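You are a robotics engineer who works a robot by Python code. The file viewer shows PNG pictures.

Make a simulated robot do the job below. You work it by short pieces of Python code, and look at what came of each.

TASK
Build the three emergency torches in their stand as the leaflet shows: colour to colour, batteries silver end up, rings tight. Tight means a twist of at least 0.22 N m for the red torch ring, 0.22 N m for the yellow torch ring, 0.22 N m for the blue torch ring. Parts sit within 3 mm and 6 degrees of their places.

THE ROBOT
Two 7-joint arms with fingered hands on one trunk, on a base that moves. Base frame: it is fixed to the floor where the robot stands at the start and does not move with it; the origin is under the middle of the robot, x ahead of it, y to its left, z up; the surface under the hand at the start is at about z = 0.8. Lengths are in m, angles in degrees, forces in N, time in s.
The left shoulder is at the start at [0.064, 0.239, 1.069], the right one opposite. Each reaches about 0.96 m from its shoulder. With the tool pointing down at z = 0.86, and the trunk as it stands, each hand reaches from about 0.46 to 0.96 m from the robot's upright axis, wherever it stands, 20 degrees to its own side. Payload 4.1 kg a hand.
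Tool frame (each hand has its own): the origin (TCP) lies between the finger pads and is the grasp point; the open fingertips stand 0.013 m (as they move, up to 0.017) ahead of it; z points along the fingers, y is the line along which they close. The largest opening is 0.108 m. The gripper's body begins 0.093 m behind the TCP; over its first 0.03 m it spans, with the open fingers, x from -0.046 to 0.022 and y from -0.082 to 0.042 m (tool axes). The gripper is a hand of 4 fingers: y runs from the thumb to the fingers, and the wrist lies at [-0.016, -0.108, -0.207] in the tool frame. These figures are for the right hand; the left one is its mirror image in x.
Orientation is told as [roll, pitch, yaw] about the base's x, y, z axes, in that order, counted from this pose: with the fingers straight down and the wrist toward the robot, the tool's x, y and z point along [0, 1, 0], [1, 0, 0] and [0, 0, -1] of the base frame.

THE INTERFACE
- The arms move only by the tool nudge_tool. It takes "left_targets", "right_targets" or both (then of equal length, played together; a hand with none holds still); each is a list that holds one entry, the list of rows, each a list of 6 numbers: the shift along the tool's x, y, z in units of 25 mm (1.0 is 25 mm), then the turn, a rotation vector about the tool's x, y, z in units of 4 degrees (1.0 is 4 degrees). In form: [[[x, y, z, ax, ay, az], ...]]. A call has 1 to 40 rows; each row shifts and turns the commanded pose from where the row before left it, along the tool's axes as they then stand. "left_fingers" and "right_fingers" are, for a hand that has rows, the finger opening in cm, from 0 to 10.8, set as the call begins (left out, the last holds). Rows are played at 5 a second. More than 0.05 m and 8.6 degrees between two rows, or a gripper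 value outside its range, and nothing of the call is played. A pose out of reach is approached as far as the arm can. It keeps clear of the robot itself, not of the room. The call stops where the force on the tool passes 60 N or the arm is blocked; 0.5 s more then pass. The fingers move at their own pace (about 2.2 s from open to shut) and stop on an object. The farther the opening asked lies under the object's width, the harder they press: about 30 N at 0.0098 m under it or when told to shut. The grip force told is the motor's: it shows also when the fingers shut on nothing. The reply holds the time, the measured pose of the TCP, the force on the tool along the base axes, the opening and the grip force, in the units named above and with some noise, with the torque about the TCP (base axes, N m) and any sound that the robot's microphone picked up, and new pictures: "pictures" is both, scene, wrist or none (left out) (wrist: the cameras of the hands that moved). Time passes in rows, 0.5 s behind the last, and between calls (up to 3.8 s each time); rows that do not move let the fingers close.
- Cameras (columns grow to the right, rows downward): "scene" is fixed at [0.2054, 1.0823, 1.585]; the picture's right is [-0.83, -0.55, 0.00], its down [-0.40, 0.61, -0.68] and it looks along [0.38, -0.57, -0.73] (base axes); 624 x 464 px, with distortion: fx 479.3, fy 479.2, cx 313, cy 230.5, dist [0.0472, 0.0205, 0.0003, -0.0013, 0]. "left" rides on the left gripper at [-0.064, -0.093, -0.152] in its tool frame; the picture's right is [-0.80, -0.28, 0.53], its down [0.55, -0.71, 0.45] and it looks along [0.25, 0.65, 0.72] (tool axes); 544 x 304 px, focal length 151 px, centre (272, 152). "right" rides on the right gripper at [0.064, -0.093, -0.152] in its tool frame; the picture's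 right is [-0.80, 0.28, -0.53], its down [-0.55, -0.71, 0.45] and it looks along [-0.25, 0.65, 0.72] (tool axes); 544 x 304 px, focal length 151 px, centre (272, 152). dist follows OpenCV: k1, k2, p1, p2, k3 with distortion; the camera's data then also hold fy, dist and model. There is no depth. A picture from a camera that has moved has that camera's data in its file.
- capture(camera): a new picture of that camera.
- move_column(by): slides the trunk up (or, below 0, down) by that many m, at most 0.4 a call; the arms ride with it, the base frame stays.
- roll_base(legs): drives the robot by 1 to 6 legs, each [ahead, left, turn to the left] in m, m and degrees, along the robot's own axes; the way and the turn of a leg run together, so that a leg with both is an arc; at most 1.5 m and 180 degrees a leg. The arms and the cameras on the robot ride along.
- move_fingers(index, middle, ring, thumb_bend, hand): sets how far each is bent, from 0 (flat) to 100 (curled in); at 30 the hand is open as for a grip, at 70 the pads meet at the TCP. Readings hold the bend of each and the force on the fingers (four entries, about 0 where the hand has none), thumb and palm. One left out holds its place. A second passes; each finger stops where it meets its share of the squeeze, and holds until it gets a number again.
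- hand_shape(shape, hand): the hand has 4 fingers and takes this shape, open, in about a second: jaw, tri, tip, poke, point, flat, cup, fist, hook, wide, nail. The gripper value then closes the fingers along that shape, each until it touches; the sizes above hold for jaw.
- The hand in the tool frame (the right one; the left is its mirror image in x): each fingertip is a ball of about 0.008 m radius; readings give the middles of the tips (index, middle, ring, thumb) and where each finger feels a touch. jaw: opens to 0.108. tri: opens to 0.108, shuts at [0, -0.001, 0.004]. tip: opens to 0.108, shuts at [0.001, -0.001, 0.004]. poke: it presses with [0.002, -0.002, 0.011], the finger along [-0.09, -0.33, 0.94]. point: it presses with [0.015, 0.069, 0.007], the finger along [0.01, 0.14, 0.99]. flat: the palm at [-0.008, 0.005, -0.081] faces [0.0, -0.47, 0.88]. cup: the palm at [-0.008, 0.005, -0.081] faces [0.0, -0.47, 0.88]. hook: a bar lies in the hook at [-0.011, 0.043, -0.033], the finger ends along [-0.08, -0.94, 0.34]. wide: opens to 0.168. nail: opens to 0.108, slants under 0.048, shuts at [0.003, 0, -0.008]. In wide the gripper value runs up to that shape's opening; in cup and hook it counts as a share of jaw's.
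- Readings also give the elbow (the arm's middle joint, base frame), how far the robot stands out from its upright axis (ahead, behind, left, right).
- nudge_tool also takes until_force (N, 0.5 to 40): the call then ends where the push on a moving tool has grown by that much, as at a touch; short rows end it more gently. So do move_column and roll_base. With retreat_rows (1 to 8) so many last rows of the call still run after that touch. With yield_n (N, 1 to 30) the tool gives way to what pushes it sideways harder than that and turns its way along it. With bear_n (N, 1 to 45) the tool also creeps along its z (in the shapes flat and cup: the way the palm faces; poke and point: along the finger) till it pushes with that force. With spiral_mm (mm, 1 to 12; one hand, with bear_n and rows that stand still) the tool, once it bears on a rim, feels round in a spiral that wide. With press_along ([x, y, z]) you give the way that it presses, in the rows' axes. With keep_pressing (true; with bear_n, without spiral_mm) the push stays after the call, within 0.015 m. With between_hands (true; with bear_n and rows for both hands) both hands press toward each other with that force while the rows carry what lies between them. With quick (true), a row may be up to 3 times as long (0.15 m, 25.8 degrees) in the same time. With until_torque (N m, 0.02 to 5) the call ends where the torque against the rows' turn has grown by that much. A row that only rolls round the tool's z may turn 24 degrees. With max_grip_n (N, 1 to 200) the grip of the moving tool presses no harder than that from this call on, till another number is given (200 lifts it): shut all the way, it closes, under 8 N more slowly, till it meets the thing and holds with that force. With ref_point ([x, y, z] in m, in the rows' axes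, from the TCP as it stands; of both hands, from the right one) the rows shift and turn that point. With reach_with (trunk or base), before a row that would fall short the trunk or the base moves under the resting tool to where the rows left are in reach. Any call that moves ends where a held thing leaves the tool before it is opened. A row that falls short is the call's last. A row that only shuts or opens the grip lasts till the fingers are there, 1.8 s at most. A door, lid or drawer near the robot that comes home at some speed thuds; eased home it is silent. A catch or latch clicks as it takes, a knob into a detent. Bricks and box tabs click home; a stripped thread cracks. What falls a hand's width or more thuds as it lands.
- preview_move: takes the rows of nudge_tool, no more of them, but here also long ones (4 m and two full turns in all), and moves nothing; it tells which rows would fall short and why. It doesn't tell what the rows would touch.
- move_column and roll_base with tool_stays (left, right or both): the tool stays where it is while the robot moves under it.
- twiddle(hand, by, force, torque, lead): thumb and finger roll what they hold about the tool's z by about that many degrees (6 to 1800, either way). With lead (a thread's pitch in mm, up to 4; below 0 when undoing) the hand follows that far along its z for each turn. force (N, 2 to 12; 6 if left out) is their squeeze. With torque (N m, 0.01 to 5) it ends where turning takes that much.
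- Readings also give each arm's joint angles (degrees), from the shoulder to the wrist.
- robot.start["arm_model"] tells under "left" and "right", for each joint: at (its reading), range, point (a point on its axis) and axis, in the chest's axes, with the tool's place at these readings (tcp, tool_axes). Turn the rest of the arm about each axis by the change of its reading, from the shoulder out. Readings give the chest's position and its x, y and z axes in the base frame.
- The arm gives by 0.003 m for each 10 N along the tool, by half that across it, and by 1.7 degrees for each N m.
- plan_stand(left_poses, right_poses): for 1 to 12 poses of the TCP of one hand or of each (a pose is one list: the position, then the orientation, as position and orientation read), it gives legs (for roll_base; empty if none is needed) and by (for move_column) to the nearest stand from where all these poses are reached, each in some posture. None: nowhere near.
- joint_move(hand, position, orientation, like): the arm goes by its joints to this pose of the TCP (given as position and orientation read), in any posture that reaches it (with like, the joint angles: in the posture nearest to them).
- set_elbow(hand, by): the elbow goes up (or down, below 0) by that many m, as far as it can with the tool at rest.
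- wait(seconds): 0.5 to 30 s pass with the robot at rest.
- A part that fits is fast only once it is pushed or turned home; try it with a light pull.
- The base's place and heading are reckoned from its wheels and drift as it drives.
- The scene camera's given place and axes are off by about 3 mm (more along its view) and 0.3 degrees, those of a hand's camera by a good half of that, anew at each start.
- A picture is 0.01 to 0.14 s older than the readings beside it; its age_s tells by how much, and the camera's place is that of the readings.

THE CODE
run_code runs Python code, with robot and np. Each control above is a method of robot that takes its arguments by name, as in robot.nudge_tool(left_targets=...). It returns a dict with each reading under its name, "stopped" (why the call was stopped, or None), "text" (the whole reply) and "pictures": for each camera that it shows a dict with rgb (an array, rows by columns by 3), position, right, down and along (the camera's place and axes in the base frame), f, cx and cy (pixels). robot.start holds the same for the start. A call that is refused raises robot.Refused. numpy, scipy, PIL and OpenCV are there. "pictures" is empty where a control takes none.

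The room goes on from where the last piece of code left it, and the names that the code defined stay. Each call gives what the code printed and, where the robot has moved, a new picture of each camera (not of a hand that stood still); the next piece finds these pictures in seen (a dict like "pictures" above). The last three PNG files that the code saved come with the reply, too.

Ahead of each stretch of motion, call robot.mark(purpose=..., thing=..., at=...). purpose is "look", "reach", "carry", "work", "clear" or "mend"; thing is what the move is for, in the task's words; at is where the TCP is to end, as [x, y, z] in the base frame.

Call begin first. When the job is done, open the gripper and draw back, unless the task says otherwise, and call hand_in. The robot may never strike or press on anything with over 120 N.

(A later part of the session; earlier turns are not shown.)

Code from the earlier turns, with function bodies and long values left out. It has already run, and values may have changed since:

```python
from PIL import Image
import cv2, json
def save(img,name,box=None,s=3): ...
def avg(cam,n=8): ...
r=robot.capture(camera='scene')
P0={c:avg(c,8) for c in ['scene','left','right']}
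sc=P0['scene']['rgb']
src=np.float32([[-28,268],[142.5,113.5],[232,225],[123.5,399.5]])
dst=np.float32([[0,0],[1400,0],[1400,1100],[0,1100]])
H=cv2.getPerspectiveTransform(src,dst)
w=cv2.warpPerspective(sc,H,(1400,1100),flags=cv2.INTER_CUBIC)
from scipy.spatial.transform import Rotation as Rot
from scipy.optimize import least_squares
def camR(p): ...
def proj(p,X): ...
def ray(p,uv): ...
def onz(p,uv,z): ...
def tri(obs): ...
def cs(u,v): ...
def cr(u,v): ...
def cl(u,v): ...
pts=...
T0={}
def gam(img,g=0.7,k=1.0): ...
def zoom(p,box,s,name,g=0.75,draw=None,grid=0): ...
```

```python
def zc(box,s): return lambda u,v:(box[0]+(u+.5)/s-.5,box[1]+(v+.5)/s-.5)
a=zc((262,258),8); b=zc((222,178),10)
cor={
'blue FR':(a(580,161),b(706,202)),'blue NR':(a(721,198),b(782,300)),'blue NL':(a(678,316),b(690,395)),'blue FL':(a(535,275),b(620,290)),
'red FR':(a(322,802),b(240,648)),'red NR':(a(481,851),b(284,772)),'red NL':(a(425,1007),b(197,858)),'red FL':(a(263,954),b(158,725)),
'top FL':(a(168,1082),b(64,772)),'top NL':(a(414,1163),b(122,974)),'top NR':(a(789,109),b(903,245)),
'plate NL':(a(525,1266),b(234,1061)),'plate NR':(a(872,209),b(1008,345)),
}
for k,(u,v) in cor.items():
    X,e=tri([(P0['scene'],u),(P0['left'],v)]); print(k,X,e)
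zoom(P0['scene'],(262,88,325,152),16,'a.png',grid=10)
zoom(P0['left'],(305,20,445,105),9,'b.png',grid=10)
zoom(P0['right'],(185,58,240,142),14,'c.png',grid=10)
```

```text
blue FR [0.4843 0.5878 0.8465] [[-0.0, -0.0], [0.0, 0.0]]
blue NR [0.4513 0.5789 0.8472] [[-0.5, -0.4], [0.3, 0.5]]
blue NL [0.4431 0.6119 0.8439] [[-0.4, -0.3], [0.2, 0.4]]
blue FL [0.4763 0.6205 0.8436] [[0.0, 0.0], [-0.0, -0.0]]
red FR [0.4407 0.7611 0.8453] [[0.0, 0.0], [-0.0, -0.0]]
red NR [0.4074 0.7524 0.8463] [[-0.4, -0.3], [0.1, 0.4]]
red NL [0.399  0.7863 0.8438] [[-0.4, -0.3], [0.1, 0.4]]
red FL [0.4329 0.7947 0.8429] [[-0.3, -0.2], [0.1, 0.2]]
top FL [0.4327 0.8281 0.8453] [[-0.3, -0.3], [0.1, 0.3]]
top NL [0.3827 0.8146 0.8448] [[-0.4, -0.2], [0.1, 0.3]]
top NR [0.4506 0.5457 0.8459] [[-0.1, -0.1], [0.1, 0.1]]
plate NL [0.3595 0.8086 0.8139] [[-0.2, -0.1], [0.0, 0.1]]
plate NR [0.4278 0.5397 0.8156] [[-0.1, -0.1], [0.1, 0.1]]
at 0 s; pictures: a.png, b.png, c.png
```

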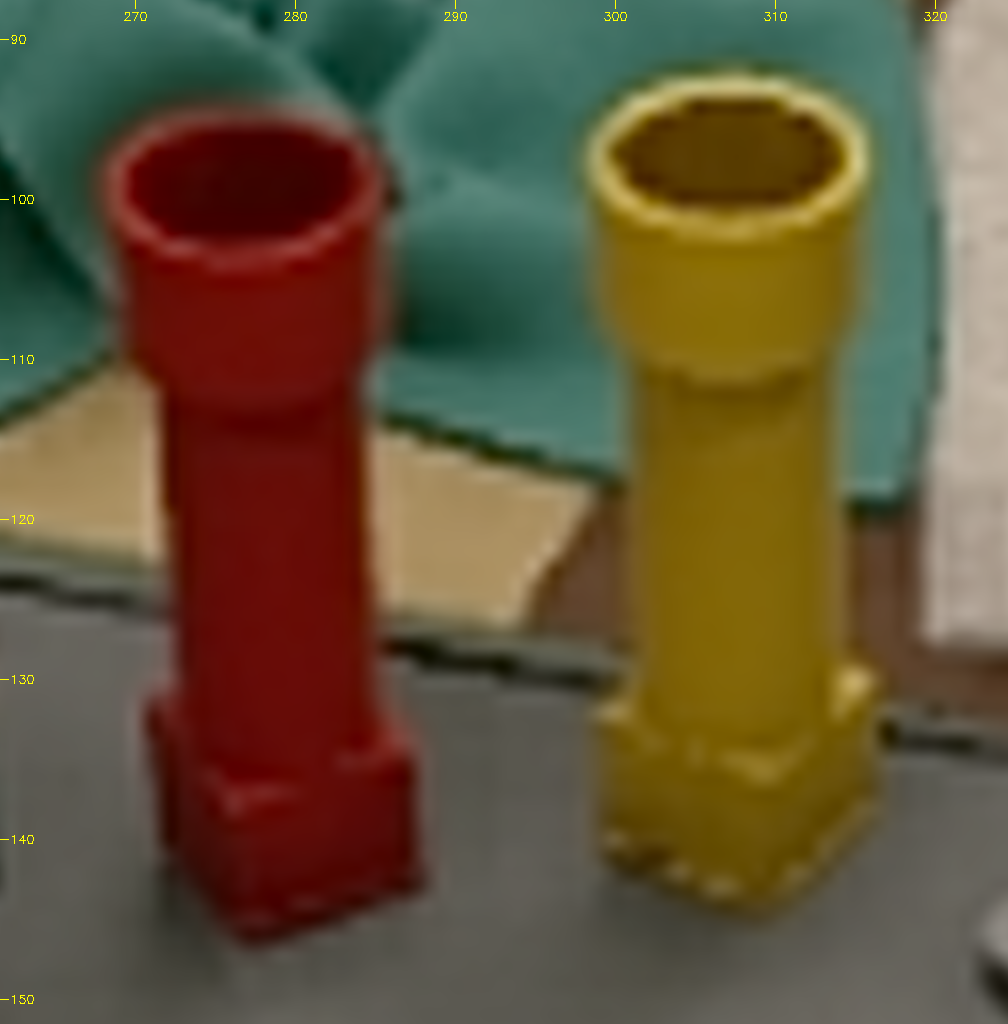

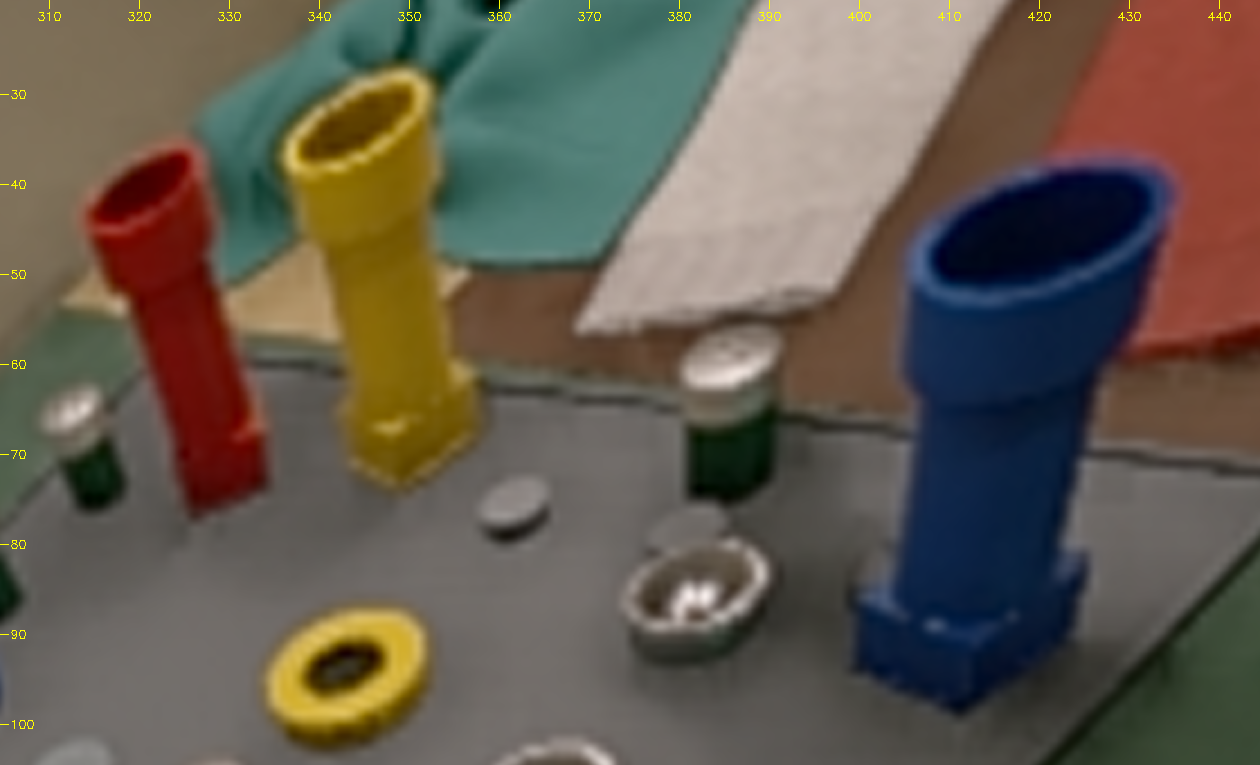

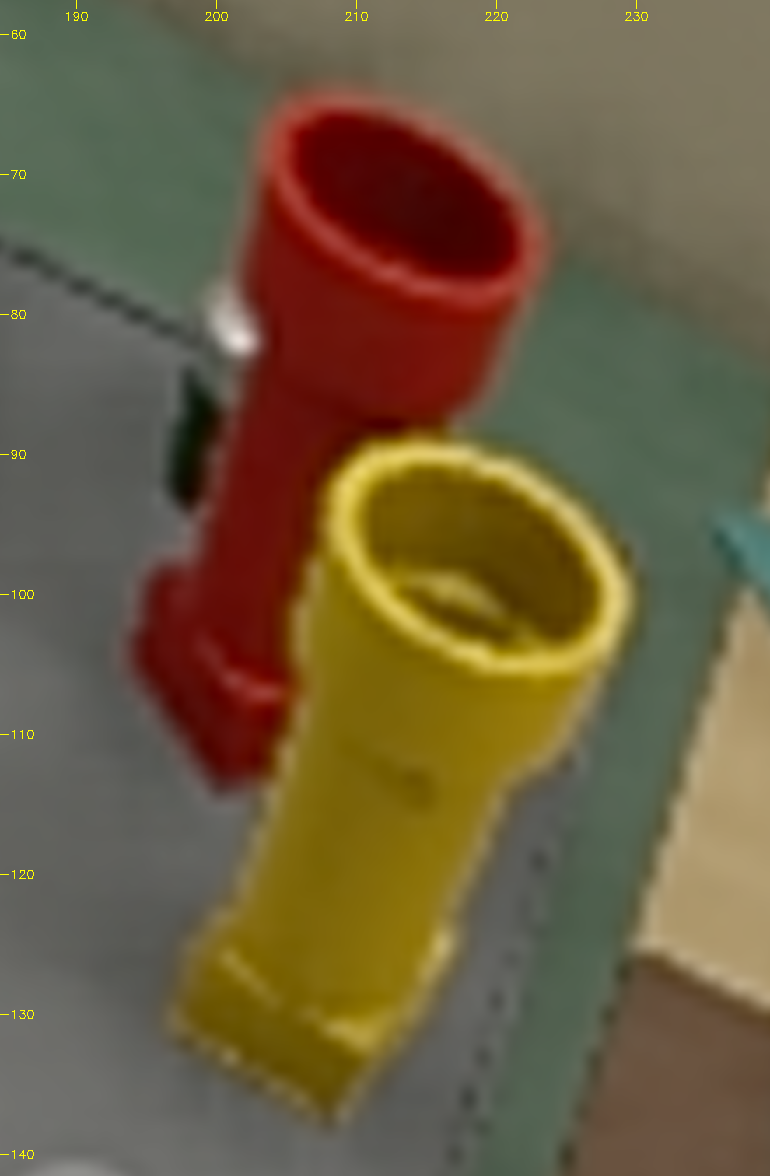

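```python
R0=np.array([[0,1,0],[1,0,0],[0,0,-1.]])
def Rof(o): return Rot.from_euler('xyz',o,degrees=True).as_matrix()@R0
def oof(R): return Rot.from_matrix(R@R0.T).as_euler('xyz',degrees=True)
def Ryaw(y): return Rof([0,0,y])
def rows_from(p0,Ra,poses):
    rows=[];p=np.array(p0,float);R=Ra
    for q,Q in poses:
        s=R.T@(np.array(q)-p)/0.025; rv=Rot.from_matrix(R.T@Q).as_rotvec(degrees=True)/4
        rows.append([float(v) for v in np.r_[s,rv]]); p=np.array(q,float);R=Q
    return rows
last=robot.start
pL=np.array(last['left_position']);RL=Rof(last['left_orientation'])
r=robot.preview_move(left_targets=[rows_from(pL,RL,[([0.857,0.261,1.05],Ryaw(0)),([0.857,0.261,0.93],Ryaw(0))])]); print(r)
for nm,p,yaw in [('b1',[0.903,0.2985,0.85],0),('b3',[0.835,0.477,0.85],15),('red sock',[0.42,0.774,0.96],15),('red sock',[0.42,0.774,0.96],60),('blue body',[0.587,0.188,0.93],0),('refl1',[0.782,0.473,0.82],15)]:
    r=robot.preview_move(left_targets=[rows_from(pL,RL,[([p[0],p[1],1.05],Ryaw(yaw)),(p,Ryaw(yaw))])]); print(nm,r['text'])
r=robot.plan_stand(left_poses=[[0.903,0.2985,0.85,0,0,0],[0.835,0.477,0.85,0,0,15],[0.42,0.774,0.96,0,0,15],[0.42,0.774,1.1,0,0,15],[0.587,0.188,0.93,0,0,0],[0.695,0.171,0.85,0,0,0]]);print(r)
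for i in range(3):
    p=robot.capture(camera='left')['pictures']['left']; print(p['position'],p['along'],p['right'])
```

```text
{'stopped': None, 'text': 'every row is in reach\nleft fingertips at the last pose, as now bent (base frame): [[0.919, 0.252, 0.928], [0.92, 0.271, 0.928], [0.92, 0.289, 0.932], [0.797, 0.268, 0.929]]', 'every row is in reach': '', 'left fingertips at the last pose, as now bent (base frame)': [[0.919, 0.252, 0.928], [0.92, 0.271, 0.928], [0.92, 0.289, 0.932], [0.797, 0.268, 0.929]], 'pictures': {}}
b1 every row is in reach
left fingertips at the last pose, as now bent (base frame): [[0.965, 0.289, 0.848], [0.966, 0.308, 0.848], [0.966, 0.326, 0.852], [0.843, 0.305, 0.849]]
b3 every row is in reach
left fingertips at the last pose, as now bent (base frame): [[0.897, 0.484, 0.848], [0.893, 0.502, 0.848], [0.888, 0.52, 0.852], [0.775, 0.467, 0.849]]
red sock every row is in reach
left fingertips at the last pose, as now bent (base frame): [[0.482, 0.78, 0.957], [0.478, 0.799, 0.957], [0.473, 0.816, 0.961], [0.36, 0.764, 0.959]]
red sock every row is in reach
left fingertips at the last pose, as now bent (base frame): [[0.458, 0.821, 0.957], [0.443, 0.832, 0.957], [0.427, 0.841, 0.961], [0.384, 0.724, 0.959]]
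blue body every row is in reach
left fingertips at the last pose, as now bent (base frame): [[0.649, 0.178, 0.927], [0.65, 0.197, 0.927], [0.65, 0.215, 0.931], [0.527, 0.194, 0.929]]
refl1 every row is in reach
left fingertips at the last pose, as now bent (base frame): [[0.844, 0.48, 0.818], [0.84, 0.498, 0.818], [0.835, 0.516, 0.822], [0.722, 0.463, 0.819]]
{'stopped': None, 'text': 'legs: [[0.15, 0.0, 0.0]]\nby: 0.0', 'legs': [[0.15, 0.0, 0.0]], 'by': 0.0, 'pictures': {}}
[0.3262 0.4658 1.2148] [ 0.6492  0.2472 -0.7194] [-0.2839 -0.7987 -0.5306]
[0.3262 0.4658 1.2148] [ 0.6492  0.2472 -0.7194] [-0.2839 -0.7987 -0.5306]
[0.3262 0.4658 1.2148] [ 0.6492  0.2472 -0.7194] [-0.2839 -0.7987 -0.5306]
at 0 s; pictures: scene
```

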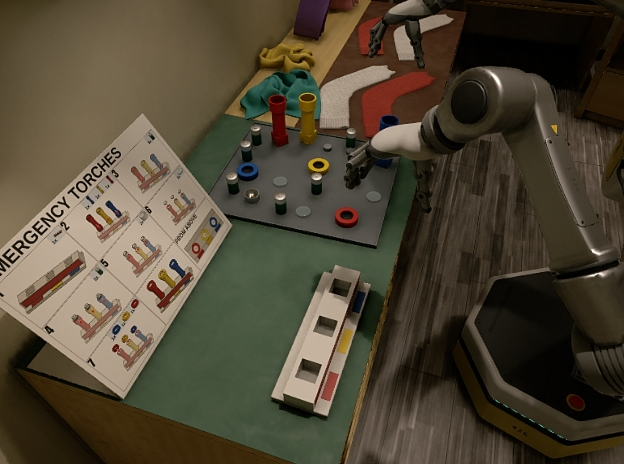

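```python
AM=robot.start['arm_model']
def fk(hand,q):
    m=AM[hand]; R=np.eye(3); t=np.zeros(3); pts=[]
    for i in range(7):
        a=np.array(m['axis'][i]);a/=np.linalg.norm(a); P=np.array(m['point'][i])
        pts.append(R@P+t)
        Ri=Rot.from_rotvec(a*np.radians(q[i]-m['at'][i])).as_matrix()
        t=R@(P-Ri@P)+t; R=R@Ri
    return R@np.array(m['tcp'])+t, R@np.array(m['tool_axes']).T, np.array(pts)
CH=np.array([0.0029,0.002,1.0675]); CA=np.array(robot.start['chest axes']).T
def ik(hand,p,R,q0,base=(0,0,0),dz=0):
    Rb=Rot.from_euler('z',base[2],degrees=True).as_matrix()
    pc=CA.T@(Rb.T@(np.array(p)-[base[0],base[1],dz])-CH); Rc=CA.T@Rb.T@R
    rg=np.array(AM[hand]['range']); mid=rg.mean(1); half=(rg[:,1]-rg[:,0])/2
    def f(q):
        a,B,_=fk(hand,q)
        return np.r_[(a-pc)*1000,Rot.from_matrix(B@Rc.T).as_rotvec()*300,((q-mid)/half)**3*0.5,(q-q0)*0.002]
    s=least_squares(f,np.clip(q0,rg[:,0]+1,rg[:,1]-1),bounds=(rg[:,0],rg[:,1]))
    return s.x,np.linalg.norm(s.fun[:6]),np.min(np.minimum(s.x-rg[:,0],rg[:,1]-s.x))
q0=np.array(AM['left']['at'])
for base in [(0,0,0),(0.1,0.05,0),(0.08,0.12,10)]:
    print('base',base)
    for nm,p,yaws in [('b1',[0.903,0.2985,0.85],[-30,0,30]),('b3',[0.835,0.477,0.85],[0,15,45]),('refl1',[0.782,0.473,0.82],[15]),('blue body',[0.587,0.188,0.93],[-30,0,30]),('red sock',[0.42,0.774,0.96],[-45,-15,15,45,75,105,135]),('blue sock',[0.464,0.6,0.96],[-45,-15,15,45,75,105,135])]:
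        for y in yaws:
            q,e,mg=ik('left',p,Ryaw(y),q0,base); print('  ',nm,y,np.round(q),round(e,1),round(mg))
```

```text
base (0, 0, 0)
   b1 -30 [ 82.  30. -56.  21.  91. -58. -29.] 8.9 19
   b1 0 [-66. 147.  45.  96.  59. -18.  82.] 194.9 0
   b1 30 [-66. 147.  47.  99.  58. -34. 106.] 209.8 0
   b3 0 [ 59.  47. -28.  56.  53. -68.   9.] 0.0 47
   b3 15 [-66. 147.  35.  88.  70. -18.  80.] 114.2 0
   b3 45 [ 63.  43. -40.  55.  33. -80.  62.] 0.0 35
   refl1 15 [ 48.  53. -32.  77.  44. -71.  38.] 0.0 44
   blue body -30 [ 56.  65. -41. 130.  66. -77.  44.] 0.0 14
   blue body 0 [-65. 147.  64. 127.  61. -54.  95.] 0.0 0
   blue body 30 [-66. 147.  69. 129.  67. -72. 118.] 37.4 0
   red sock -45 [ 12.  94.   8.  56. 118. -97. -69.] 0.0 18
   red sock -15 [-16.  87.  39.  78. 102. -82. -32.] 0.0 33
   red sock 15 [-21.  81.  44.  93.  80. -77.   6.] 0.0 38
   red sock 45 [-24.  83.  40. 101.  62. -80.  43.] 0.0 35
   red sock 75 [-27.  92.  32. 102.  58. -89.  79.] 0.0 26
   red sock 105 [-19. 108.  10.  97.  72. -93. 111.] 0.0 22
   red sock 135 [  57.  101.  -62.   88.   78. -110.  133.] 0.0 5
   blue sock -45 [ -9.  89.  30.  98. 115. -82. -38.] 0.0 33
   blue sock -15 [-18.  83.  39. 111.  94. -75.  -1.] 0.0 33
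   blue sock 15 [-22.  84.  38. 121.  73. -76.  37.] 0.0 23
   blue sock 45 [-25.  92.  32. 125.  62. -84.  75.] 0.0 19
   blue sock 75 [-18. 107.  18. 123.  69. -92. 110.] 0.0 21
   blue sock 105 [  60.  102.  -59.  120.   78. -111.  136.] 0.0 4
   blue sock 135 [  96.   96.  -97.  109.   94. -115.  162.] 0.0 0
base (0.1, 0.05, 0)
   b1 -30 [ 59.  43. -37.  78.  63. -70.   6.] 0.0 45
   b1 0 [-66. 147.  47. 105.  55. -24.  88.] 132.1 0
   b1 30 [-66. 147.  51. 108.  58. -42. 110.] 153.3 0
   b3 0 [-66. 147.  36.  94.  74. -15.  65.] 33.7 0
   b3 15 [-66. 147.  37.  96.  64. -25.  87.] 36.8 0
   b3 45 [ 60.  63. -58.  94.  46. -87.  88.] 0.0 28
   refl1 15 [ 38.  65. -36. 106.  44. -76.  58.] 0.0 38
   blue body -30 [-50. 144.  49. 141.  54. -34.  84.] 0.0 3
   blue body 0 [-66. 147.  71. 144.  58. -67. 109.] 2.0 0
   blue body 30 [-66. 147.  77. 144.  71. -81. 130.] 43.8 0
   red sock -45 [-32.  82.  58.  85. 116. -99. -56.] 0.0 16
   red sock -15 [-33.  72.  64. 100.  99. -90. -24.] 0.0 25
   red sock 15 [-34.  68.  64. 113.  79. -87.   9.] 0.0 28
   red sock 45 [-36.  69.  59. 120.  61. -91.  43.] 0.0 24
   red sock 75 [ -40.   77.   53.  122.   55. -101.   78.] 0.0 14
   red sock 105 [ -45.   88.   49.  118.   62. -112.  112.] 0.0 3
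   red sock 135 [ -59.  100.   56.  108.   81. -115.  142.] 0.0 0
   blue sock -45 [-29.  76.  56. 119. 113. -88. -27.] 0.0 25
   blue sock -15 [-31.  71.  59. 130.  94. -84.   5.] 0.0 14
   blue sock 15 [-34.  72.  56. 140.  74. -86.  40.] 0.0 4
   blue sock 45 [-39.  81.  52. 144.  63. -96.  77.] 0.0 0
   blue sock 75 [ -41.   93.   49.  143.   68. -108.  113.] 0.0 1
   blue sock 105 [ -39.  104.   45.  136.   85. -115.  146.] 0.0 0
   blue sock 135 [-11. 133.   1. 127. 112. -93. 166.] 0.0 6
base (0.08, 0.12, 10)
   b1 -30 [ 73.  20. -44.  56.  60. -66.   1.] 0.0 43
   b1 0 [ 73.  20. -51.  63.  43. -71.  42.] 0.0 43
   b1 30 [-66. 147.  58. 116.  51. -38. 113.] 280.1 0
   b3 0 [-66. 147.  48. 105.  56. -20.  80.] 141.8 0
   b3 15 [-66. 147.  49. 107.  53. -28.  94.] 147.7 0
   b3 45 [-66. 147.  53. 110.  59. -45. 115.] 172.5 0
   refl1 15 [-66. 147.  46. 111.  47. -29. 101.] 122.3 0
   blue body -30 [ 76.  44. -62. 135.  58. -81.  65.] 0.0 9
   blue body 0 [-66. 147.  75. 142.  56. -52. 103.] 117.4 0
   blue body 30 [-66. 147.  79. 143.  66. -67. 125.] 155.0 0
   red sock -45 [-10.  89.  31.  98. 120. -85. -46.] 0.0 30
   red sock -15 [-19.  83.  42. 112. 100. -77. -11.] 0.0 32
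   red sock 15 [-23.  81.  42. 123.  78. -77.  26.] 0.0 21
   red sock 45 [-27.  87.  37. 128.  64. -83.  64.] 0.0 16
   red sock 75 [-27.  99.  30. 128.  64. -93. 100.] 0.0 16
   red sock 105 [  37.  105.  -35.  126.   76. -107.  130.] 0.0 8
   red sock 135 [  88.  100.  -88.  118.   90. -115.  157.] 0.0 0
   blue sock -45 [  0.  91.  19. 125. 114. -70. -19.] 0.0 19
   blue sock -15 [-16.  94.  30. 136.  91. -62.  21.] 0.0 8
   blue sock 15 [-22. 100.  30. 143.  71. -67.  63.] 0.0 1
   blue sock 45 [-45. 113.  48. 144.  66. -78. 102.] 0.0 0
   blue sock 75 [-32. 130.  34. 141.  81. -84. 133.] 0.0 3
   blue sock 105 [ 108.   88. -101.  139.   93. -109.  161.] 0.0 5
   blue sock 135 [ 141.   67. -147.  124.  118.  -87.  172.] 9.5 0
at 0 s; pictures: none, as the robot has not moved
```

```python
from scipy.ndimage import map_coordinates, gaussian_filter1d
PAR=dict(zm=0.812, wf=0.033,hf=0.024,rt=0.016,rh=0.021,hh=0.028,H=0.129,ri=0.018, rb=0.0125,hb=0.047,hs=0.034, rr=0.0175,hr=0.015, rl=0.0175,tl=0.003, ro=0.025,hg=0.016,rg=0.0125,
  sx=0.4418,sy=0.6866,syaw=14.2,zt=0.845,zp=0.815,ws=0.0345,sp=0.09,L=0.278,Wb=0.052,Wp=0.10)
OBJ={}
def addobj(n,t,x,y,yaw=0): OBJ[n]=t; PAR[n+'.x']=x;PAR[n+'.y']=y; PAR[n+'.yaw']=yaw
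addobj('red','body',*T0['redtop'][:2],yaw=-10);addobj('yel','body',*T0['yeltop'][:2],yaw=25);addobj('blu','body',*T0['blutop'][:2],yaw=20)
for i in range(1,7): addobj('b%d'%i,'bat',*T0['b%d'%i][:2])
for k in ['refl1','refl2','refl3']: addobj(k,'refl',*T0[k][:2])
for k in ['lens1','lens2','lens3']: addobj(k,'lens',*T0[k][:2])
for k in ['ringR','ringY','ringB']: addobj(k,'ring',*T0[k][:2])
OBJ['stand']='stand'
for c in ['scene','left','right']:
    for k in ['rx','ry','rz','tx','ty','tz']: PAR[c+'.'+k]=0.
def Rz(a):
    a=np.radians(a);c,s=np.cos(a),np.sin(a);return np.array([[c,-s,0],[s,c,0],[0,0,1.]])
def camfix(v,P):
    c=v['cam']; R=camR(v) if '_R' not in v else v['_R']; v['_R']=R
    dR=Rot.from_rotvec([P[c+'.rx'],P[c+'.ry'],P[c+'.rz']],degrees=True).as_matrix()
    Rn=dR@R; q={k:v[k] for k in ('f','cx','cy','fy','dist','rgb') if k in v}
    q['position']=np.array(v['position'])+R.T@np.array([P[c+'.tx'],P[c+'.ty'],P[c+'.tz']]); q['right'],q['down'],q['along']=Rn
    return q
def pose(n,P):
    if n=='stand': return Rz(P['syaw']),np.array([P['sx'],P['sy'],0.])
    R=Rz(P[n+'.yaw'])
    if n+'.ax' in P: R=Rot.from_rotvec([P[n+'.ax'],P[n+'.ay'],0],degrees=True).as_matrix()@R
    return R,np.array([P[n+'.x'],P[n+'.y'],P.get(n+'.z',P['zm'])])
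def circ(r,z,n=36):
    a=np.arange(n)*2*np.pi/n; return np.stack([r*np.cos(a),r*np.sin(a),np.full(n,z)],1),np.stack([-np.sin(a),np.cos(a),0*a],1)
def seg(a,b,n=6,m=0.15):
    a=np.array(a,float);b=np.array(b,float);t=np.linspace(m,1-m,n)[:,None]; d=(b-a)/np.linalg.norm(b-a); return a+t*(b-a),np.tile(d,(n,1))
def sil(r,z0,z1,c,n=8):
    d=np.hypot(c[0],c[1]);a0=np.arctan2(c[1],c[0]);da=np.arccos(min(1,r/max(d,1e-6)));o=[]
    for a in (a0+da,a0-da): o.append(seg([r*np.cos(a),r*np.sin(a),z0],[r*np.cos(a),r*np.sin(a),z1],n,0.1))
    return o
def rect(cx,cy,wx,wy,z,n=6,ny=None):
    k=[[cx-wx/2,cy-wy/2,z],[cx+wx/2,cy-wy/2,z],[cx+wx/2,cy+wy/2,z],[cx-wx/2,cy+wy/2,z]]
    return [seg(k[i],k[(i+1)%4],(ny or n) if i%2 else n,0.05 if (ny and i%2) else 0.15) for i in range(4)]
def curves(t,P,c):
    o=[]
    if t=='body':
        w=P['wf']/2;H=P['H']
        o+=[('top',circ(P['rh'],H)),('in',circ(P['ri'],H))]+[('hsil',s) for s in sil(P['rh'],H-P['hh'],H,c,5)]+[('tsil',s) for s in sil(P['rt'],P['hf'],H-P['hh'],c,12)]
        o+=[('hbot',circ(P['rh'],H-P['hh']))]
        o+=[('fbot',s) for s in rect(0,0,2*w,2*w,0)]
        o+=[('fv',seg([a*w,b*w,0],[a*w,b*w,P['hf']],4,0.2)) for a in(-1,1) for b in(-1,1)]
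        o+=[('ftop',s) for s in rect(0,0,2*w,2*w,P['hf'])]
    elif t=='bat':
        o+=[('top',circ(P['rb'],P['hb'],24)),('bot',circ(P['rb'],0,24)),('band',circ(P['rb'],P['hs'],24))]+[('sil',s) for s in sil(P['rb'],0,P['hb'],c,8)]
    elif t=='refl':
        o+=[('top',circ(P['rr'],P['hr'])),('bot',circ(P['rr'],0))]+[('sil',s) for s in sil(P['rr'],0,P['hr'],c,3)]
    elif t=='lens':
        o+=[('top',circ(P['rl'],P['tl']))]
    elif t=='ring':
        o+=[('top',circ(P['ro'],P['hg'],48)),('in',circ(P['rg'],P['hg'],24)),('bot',circ(P['ro'],0,48))]+[('sil',s) for s in sil(P['ro'],0,P['hg'],c,3)]
    elif t=='stand':
        for k in(-1,0,1): o+=[('sock',s) for s in rect(0,k*P['sp'],P['ws'],P['ws'],P['zt'],8)]
        o+=[('blk',s) for s in rect(0,0,P['Wb'],P['L'],P['zt'],8,30)]+[('plate',s) for s in rect(0,0,P['Wp'],P['L'],P['zp'],12,30)]
    return np.concatenate([[k]*len(s[0]) for k,s in o]),np.concatenate([s[0] for k,s in o]),np.concatenate([s[1] for k,s in o])
def solids(t,P):
    if t=='body': return [('b',P['wf']/2,P['wf']/2,0,P['hf']),('c',P['rt'],0,0,P['H']),('c',P['rh'],0,P['H']-P['hh'],P['H'])]
    if t=='bat': return [('c',P['rb'],0,0,P['hb'])]
    if t=='refl': return [('c',P['rr'],0,0,P['hr'])]
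    if t=='lens': return []
    if t=='ring': return [('c',P['ro'],0,0,P['hg'])]
    if t=='stand': return [('b',P['Wb']/2,P['L']/2,0.8,P['zt']),('b',P['Wp']/2,P['L']/2,0.8,P['zp'])]
def hit(s,X,c,e):
    d=c-X; t0=np.zeros(len(X));t1=np.ones(len(X))
    def slab(x,dx,lo,hi):
        dx=np.where(np.abs(dx)<1e-12,1e-12,dx);a=(lo-x)/dx;b=(hi-x)/dx;return np.minimum(a,b),np.maximum(a,b)
    a,b=slab(X[:,2],d[:,2],s[3]+e,s[4]-e);t0=np.maximum(t0,a);t1=np.minimum(t1,b)
    if s[0]=='b':
        for i in(0,1):
            a,b=slab(X[:,i],d[:,i],-s[1+i]+e,s[1+i]-e);t0=np.maximum(t0,a);t1=np.minimum(t1,b)
        return t0<t1
    A=(d[:,:2]**2).sum(1)+1e-15;B=(X[:,:2]*d[:,:2]).sum(1);C=(X[:,:2]**2).sum(1)-(s[1]-e)**2;D=B*B-A*C;q=np.sqrt(np.maximum(D,0))
    return (D>0)&(np.maximum(t0,(-B-q)/A)<np.minimum(t1,(-B+q)/A))
def model(n,P,cam):
    R,t=pose(n,P); tags,X,T=curves(OBJ[n],P,R.T@(cam['position']-t)); return tags,X@R.T+t,T@R.T
def visible(n,X,P,cam,present):
    vis=np.ones(len(X),bool)
    for m in present:
        R,t=pose(m,P)
        for s in solids(OBJ[m],P): vis&=~hit(s,(X-t)@R,R.T@(cam['position']-t),0.0002 if m==n else -0.0015)
    return vis
def edges(v,n,P,rng=2.0,skip=(),only=None,thr=6):
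    cam=camfix(v,P); tags,X,T=model(n,P,cam)
    ok=visible(n,X,P,cam,v['present'])&((X-cam['position'])@cam['along']>0.03)
    uv=proj(cam,X); tt=proj(cam,X+T*1e-4)-uv; tt/=np.linalg.norm(tt,axis=1)[:,None]+1e-12; nn=np.stack([-tt[:,1],tt[:,0]],1)
    h,w=v['rgb'].shape[:2]; ok&=(uv[:,0]>3)&(uv[:,0]<w-4)&(uv[:,1]>3)&(uv[:,1]<h-4)
    ok&=~np.isin(tags,list(skip))
    if only: ok&=np.isin(tags,list(only))
    if 'mask' in v: ok&=~v['mask'][np.clip(uv[:,1].round().astype(int),0,h-1),np.clip(uv[:,0].round().astype(int),0,w-1)]
    idx=np.where(ok)[0]
    if len(idx)==0: return None
    s=np.arange(-rng-1,rng+1.01,0.1); pr=0
    if '_sp' not in v:
        from scipy.ndimage import spline_filter
        v['_sp']=[spline_filter(v['rgb'][...,c].astype(float),3) for c in range(3)]
    for dt in(-0.6,0,0.6):
        Q=uv[idx,None,:]+s[None,:,None]*nn[idx,None,:]+dt*tt[idx,None,:]
        pr=pr+np.stack([map_coordinates(v['_sp'][c],[Q[...,1],Q[...,0]],order=3,prefilter=False,mode='nearest') for c in range(3)],-1)/3
    g=np.linalg.norm(gaussian_filter1d(pr,3,axis=1,order=1),axis=2)*10
    pk=(g>np.roll(g,1,1))&(g>=np.roll(g,-1,1))&(np.abs(s)<=rng)[None]
    sc=np.where(pk,g*np.exp(-0.5*(s/(0.6*rng))**2),0); j=sc.argmax(1); gm=g[np.arange(len(idx)),j]; good=(sc.max(1)>0)&(gm>thr)
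    idx=idx[good]; m=uv[idx]+s[j[good],None]*nn[idx]
    return dict(v=v,n=n,idx=idx,m=m,nn=nn[idx],w=np.clip(gm[good]/30,0.3,1),tags=tags[idx])
def resid(E,P):
    out=[];cc={}
    for e in E:
        k=id(e['v'])
        if k not in cc: cc[k]=camfix(e['v'],P)
        cam=cc[k]; _,X,_=model(e['n'],P,cam)
        out.append(((proj(cam,X[e['idx']])-e['m'])*e['nn']).sum(1)*e['w'])
    return out
def scale(k): return 1.0 if (k.endswith('yaw') or k.split('.')[-1] in('rx','ry','rz','ax','ay')) else 0.001
def solve(E,P,keys,prior={},sig=0.35):
    sc=np.array([scale(k) for k in keys]); x0=np.array([P[k] for k in keys])
    def f(x):
        Q=dict(P);Q.update(zip(keys,x0+x*sc)); r=np.concatenate(resid(E,Q))/sig
        r=np.sign(r)*np.sqrt(np.log1p(r*r))
        return np.r_[r*0.5,[(Q[k]-m)/s for k,(m,s) in prior.items() if k in keys],x*0.01]
    x=np.zeros(len(keys))
    for it in range(4):
        r=f(x);J=np.stack([(f(x+0.01*np.eye(len(x))[i])-r)/0.01 for i in range(len(x))],1)
        dx=np.linalg.lstsq(J,-r,rcond=None)[0]; x=x+dx
        if np.abs(dx).max()<0.02: break
    P.update(zip(keys,x0+x*sc)); sd=np.sqrt(np.diag(np.linalg.inv(J.T@J)))
    return dict(zip(keys,sd))
def show(v,P,box,s,name,objs=None,E=None,g=0.75):
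    cam=camfix(v,P); im=zoom(cam,box,s,None,g)
    tf=lambda uv:np.round(((uv-[box[0]-.5,box[1]-.5])*s-.5)*16).astype(int)
    for n in (objs or v['present']):
        tags,X,T=model(n,P,cam); ok=visible(n,X,P,cam,v['present'])&((X-cam['position'])@cam['along']>0.03)
        for q in tf(proj(cam,X[ok])) if ok.any() else []:
            if np.abs(q).max()<1e6: cv2.circle(im,(int(q[0]),int(q[1])),22,(0,255,255),-1,cv2.LINE_AA,4)
    for e in (E or []):
        if e['v'] is v:
            for q in tf(e['m']): cv2.circle(im,(int(q[0]),int(q[1])),16,(255,0,255),-1,cv2.LINE_AA,4)
    if name: Image.fromarray(im).save(name)
    return im
def polymask(v,polys):
    m=np.zeros(v['rgb'].shape[:2],np.uint8)
    for p in polys: cv2.fillPoly(m,[np.int32(p)],1)
    v['mask']=m>0
for c in P0: P0[c]['cam']=c; P0[c]['present']=list(OBJ)
polymask(P0['scene'],[[(343,150),(368,138),(378,125),(420,119),(440,200),(410,175),(380,170),(360,192),(343,190)]])
polymask(P0['left'],[[(0,100),(236,110),(278,143),(262,165),(262,185),(276,208),(287,215),(298,238),(298,251),(284,252),(278,241),(266,243),(258,225),(243,228),(200,210),(0,300)]])
show(P0['scene'],PAR,(215,88,405,235),6,'a.png');show(P0['right'],PAR,(10,28,240,230),5,'b.png');show(P0['left'],PAR,(222,20,445,290),4.5,'c.png');
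```

```text
at 0 s; pictures: a.png, b.png, c.png
```

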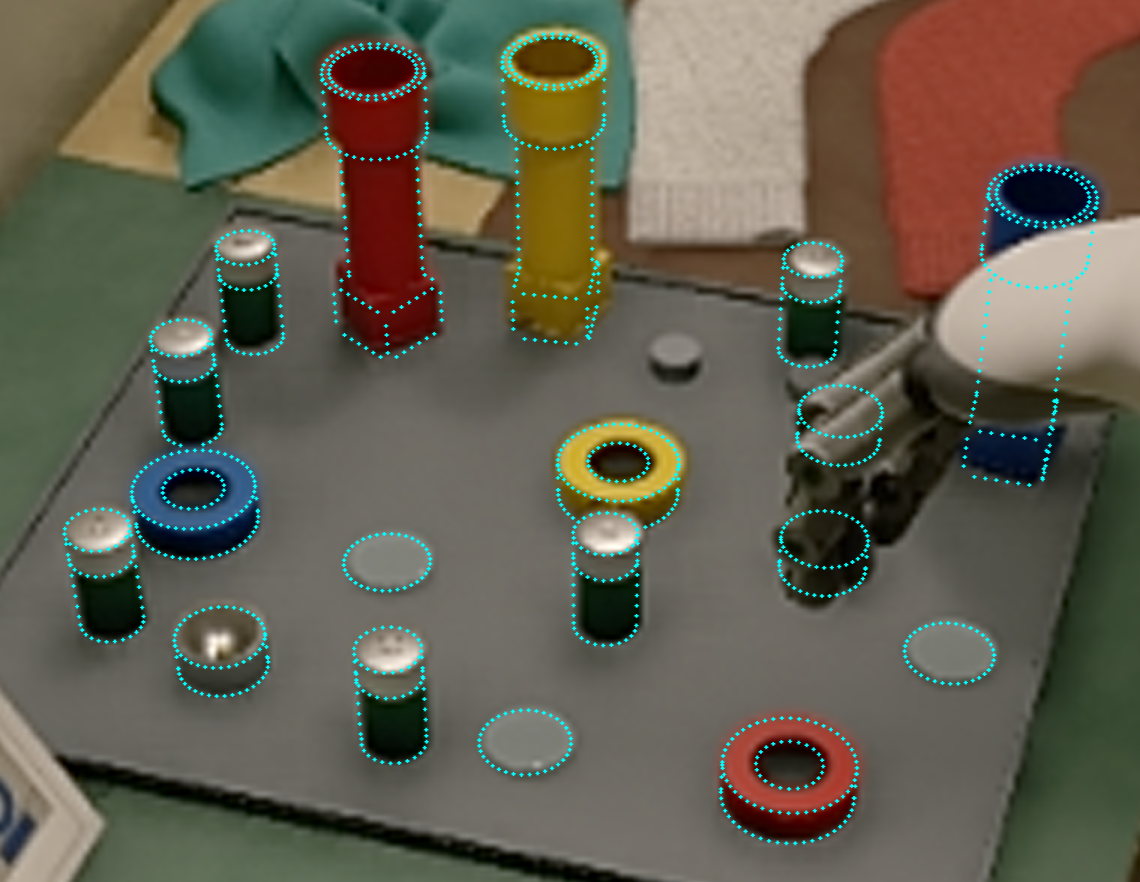

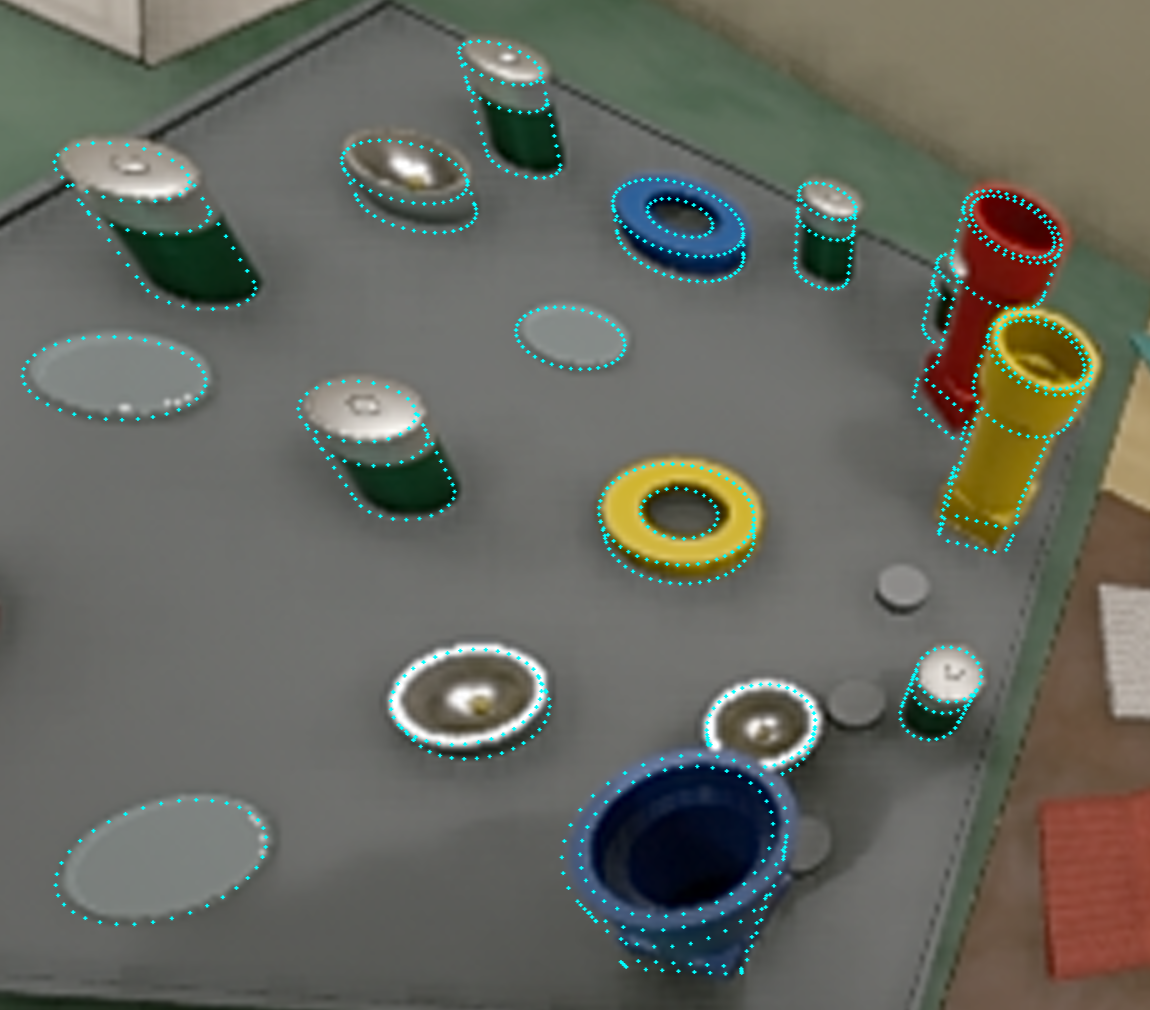

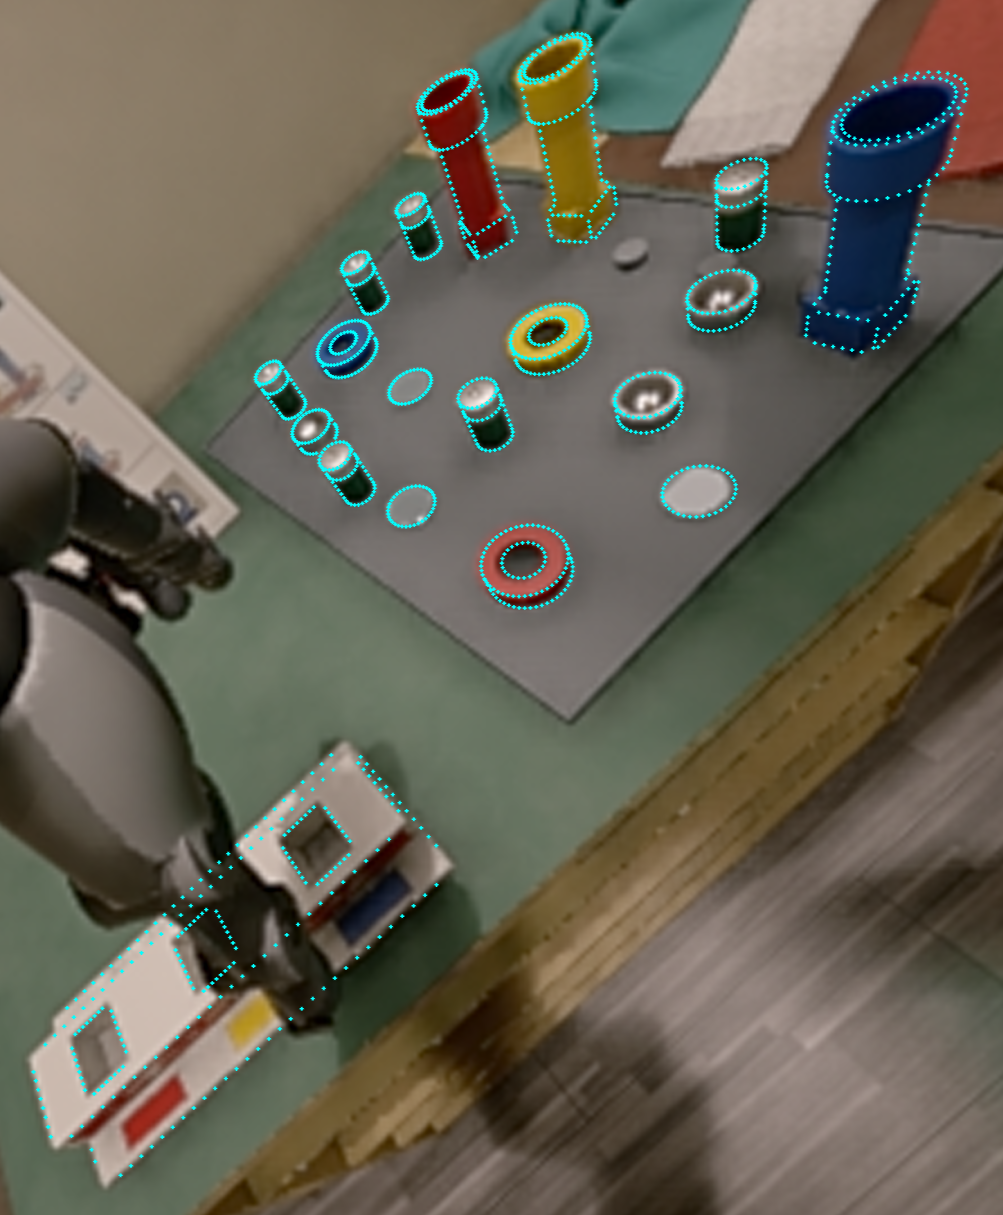

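```python
import time
CAMK=lambda c:[c+'.'+k for k in ['rx','ry','rz','tx','ty','tz']]
PRI={}
for c,(a,t) in dict(scene=(0.3,0.003),left=(0.2,0.0016),right=(0.2,0.0016)).items():
    for k in['rx','ry','rz']: PRI[c+'.'+k]=(0,a)
    for k in['tx','ty','tz']: PRI[c+'.'+k]=(0,t)
PRI['scene.tz']=(0,0.006)
PAR['red.yaw']=-18;PAR['yel.yaw']=0;PAR['blu.yaw']=5
views=list(P0.values())
def allE(views,P,rng,objs=None,skip=()):
    E=[]
    for v in views:
        for n in v['present']:
            if objs and n not in objs: continue
            e=edges(v,n,P,rng,skip=skip)
            if e is not None and len(e['idx'])>3: E.append(e)
    return E
posk=[n+'.'+k for n in OBJ if n!='stand' for k in 'xy']+['red.yaw','yel.yaw','blu.yaw','sx','sy','syaw']
dimk='zm wf hf rt rh hh H ri rb hb hs rr hr rl ro hg rg zt zp ws L Wb Wp'.split()
t=time.time()
for rng in (2.5,1.8,1.2,1.0):
    E=allE(views,PAR,rng,skip=('ftop','hbot')+(('in',) if rng>1.5 else ()))
    sd=solve(E,PAR,posk+dimk+CAMK('scene')+CAMK('left')+CAMK('right'),PRI)
    print(rng,np.std(np.concatenate(resid(E,PAR))),time.time()-t)
print({k:(round(PAR[k],4),round(sd[k],2)) for k in sd})
show(P0['scene'],PAR,(215,88,405,235),6,'a.png');show(P0['right'],PAR,(10,28,240,230),5,'b.png');show(P0['left'],PAR,(222,20,445,290),4.5,'c.png');
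```

```text
2.5 0.5874478322773765 17.20841884613037
1.8 0.4132412703975556 33.91909980773926
1.2 0.3561853990648938 51.882428884506226
1.0 0.333528942022451 67.43691682815552
{'red.x': (np.float64(0.8699), np.float64(1.71)), 'red.y': (np.float64(0.2728), np.float64(1.38)), 'yel.x': (np.float64(0.8106), np.float64(1.57)), 'yel.y': (np.float64(0.2242), np.float64(1.35)), 'blu.x': (np.float64(0.5937), np.float64(1.21)), 'blu.y': (np.float64(0.1938), np.float64(1.25)), 'b1.x': (np.float64(0.919), np.float64(1.87)), 'b1.y': (np.float64(0.3111), np.float64(1.48)), 'b2.x': (np.float64(0.8975), np.float64(1.79)), 'b2.y': (np.float64(0.377), np.float64(1.39)), 'b3.x': (np.float64(0.8449), np.float64(1.71)), 'b3.y': (np.float64(0.4907), np.float64(1.38)), 'b4.x': (np.float64(0.7082), np.float64(1.45)), 'b4.y': (np.float64(0.481), np.float64(1.29)), 'b5.x': (np.float64(0.6775), np.float64(1.36)), 'b5.y': (np.float64(0.3792), np.float64(1.22)), 'b6.x': (np.float64(0.7031), np.float64(1.39)), 'b6.y': (np.float64(0.1788), np.float64(1.36)), 'refl1.x': (np.float64(0.7905), np.float64(1.61)), 'refl1.y': (np.float64(0.4866), np.float64(1.36)), 'refl2.x': (np.float64(0.6205), np.float64(1.28)), 'refl2.y': (np.float64(0.2994), np.float64(1.22)), 'refl3.x': (np.float64(0.6565), np.float64(1.34)), 'refl3.y': (np.float64(0.2248), np.float64(1.3)), 'lens1.x': (np.float64(0.7712), np.float64(1.55)), 'lens1.y': (np.float64(0.4017), np.float64(1.31)), 'lens2.x': (np.float64(0.6636), np.float64(1.39)), 'lens2.y': (np.float64(0.4555), np.float64(1.27)), 'lens3.x': (np.float64(0.5528), np.float64(1.23)), 'lens3.y': (np.float64(0.3197), np.float64(1.2)), 'ringR.x': (np.float64(0.5667), np.float64(1.25)), 'ringR.y': (np.float64(0.4196), np.float64(1.2)), 'ringY.x': (np.float64(0.7197), np.float64(1.41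)), 'ringY.y': (np.float64(0.3083), np.float64(1.25)), 'ringB.x': (np.float64(0.8568), np.float64(1.72)), 'ringB.y': (np.float64(0.4234), np.float64(1.36)), 'red.yaw': (np.float64(-22.4052), np.float64(2.71)), 'yel.yaw': (np.float64(3.9114), np.float64(2.73)), 'blu.yaw': (np.float64(7.6115), np.float64(1.94)), 'sx': (np.float64(0.4387), np.float64(1.29)), 'sy': (np.float64(0.6956), np.float64(1.48)), 'syaw': (np.float64(15.2782), np.float64(0.11)), 'zm': (np.float64(0.8051), np.float64(1.58)), 'wf': (np.float64(0.0331), np.float64(0.48)), 'hf': (np.float64(0.1061), np.float64(99.39)), 'rt': (np.float64(0.0165), np.float64(100.0)), 'rh': (np.float64(0.0206), np.float64(0.15)), 'hh': (np.float64(0.0335), np.float64(98.34)), 'H': (np.float64(0.1277), np.float64(0.44)), 'ri': (np.float64(0.0187), np.float64(0.17)), 'rb': (np.float64(0.0126), np.float64(0.09)), 'hb': (np.float64(0.0468), np.float64(0.28)), 'hs': (np.float64(0.0324), np.float64(0.31)), 'rr': (np.float64(0.0172), np.float64(0.13)), 'hr': (np.float64(0.0149), np.float64(0.36)), 'rl': (np.float64(0.0173), np.float64(0.11)), 'ro': (np.float64(0.0261), np.float64(0.12)), 'hg': (np.float64(0.0146), np.float64(0.26)), 'rg': (np.float64(0.0144), np.float64(0.18)), 'zt': (np.float64(0.8424), np.float64(1.45)), 'zp': (np.float64(0.8123), np.float64(1.63)), 'ws': (np.float64(0.0357), np.float64(0.29)), 'L': (np.float64(0.2818), np.float64(0.9)), 'Wb': (np.float64(0.0532), np.float64(0.38)), 'Wp': (np.float64(0.1011), np.float64(0.42)), 'scene.rx': (np.float64(1.3773), np.float64(0.08)), 'scene.ry': (np.float64(1.7206), np.float64(0.07)), 'scene.rz': (np.float64(0.2317), np.float64(0.09)), 'scene.tx': (np.float64(0.0226), np.float64(1.57)), 'scene.ty': (np.float64(-0.0169), np.float64(1.77)), 'scene.tz': (np.float64(-0.0202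), np.float64(2.45)), 'left.rx': (np.float64(0.5994), np.float64(0.08)), 'left.ry': (np.float64(0.6768), np.float64(0.09)), 'left.rz': (np.float64(0.5029), np.float64(0.08)), 'left.tx': (np.float64(-0.0011), np.float64(1.21)), 'left.ty': (np.float64(0.0017), np.float64(1.2)), 'left.tz': (np.float64(-0.0008), np.float64(1.15)), 'right.rx': (np.float64(-0.4587), np.float64(0.09)), 'right.ry': (np.float64(0.4236), np.float64(0.1)), 'right.rz': (np.float64(0.3413), np.float64(0.09)), 'right.tx': (np.float64(-0.0049), np.float64(1.24)), 'right.ty': (np.float64(-0.0045), np.float64(1.2)), 'right.tz': (np.float64(0.0065), np.float64(1.21))}
at 0 s; pictures: a.png, b.png, c.png
```

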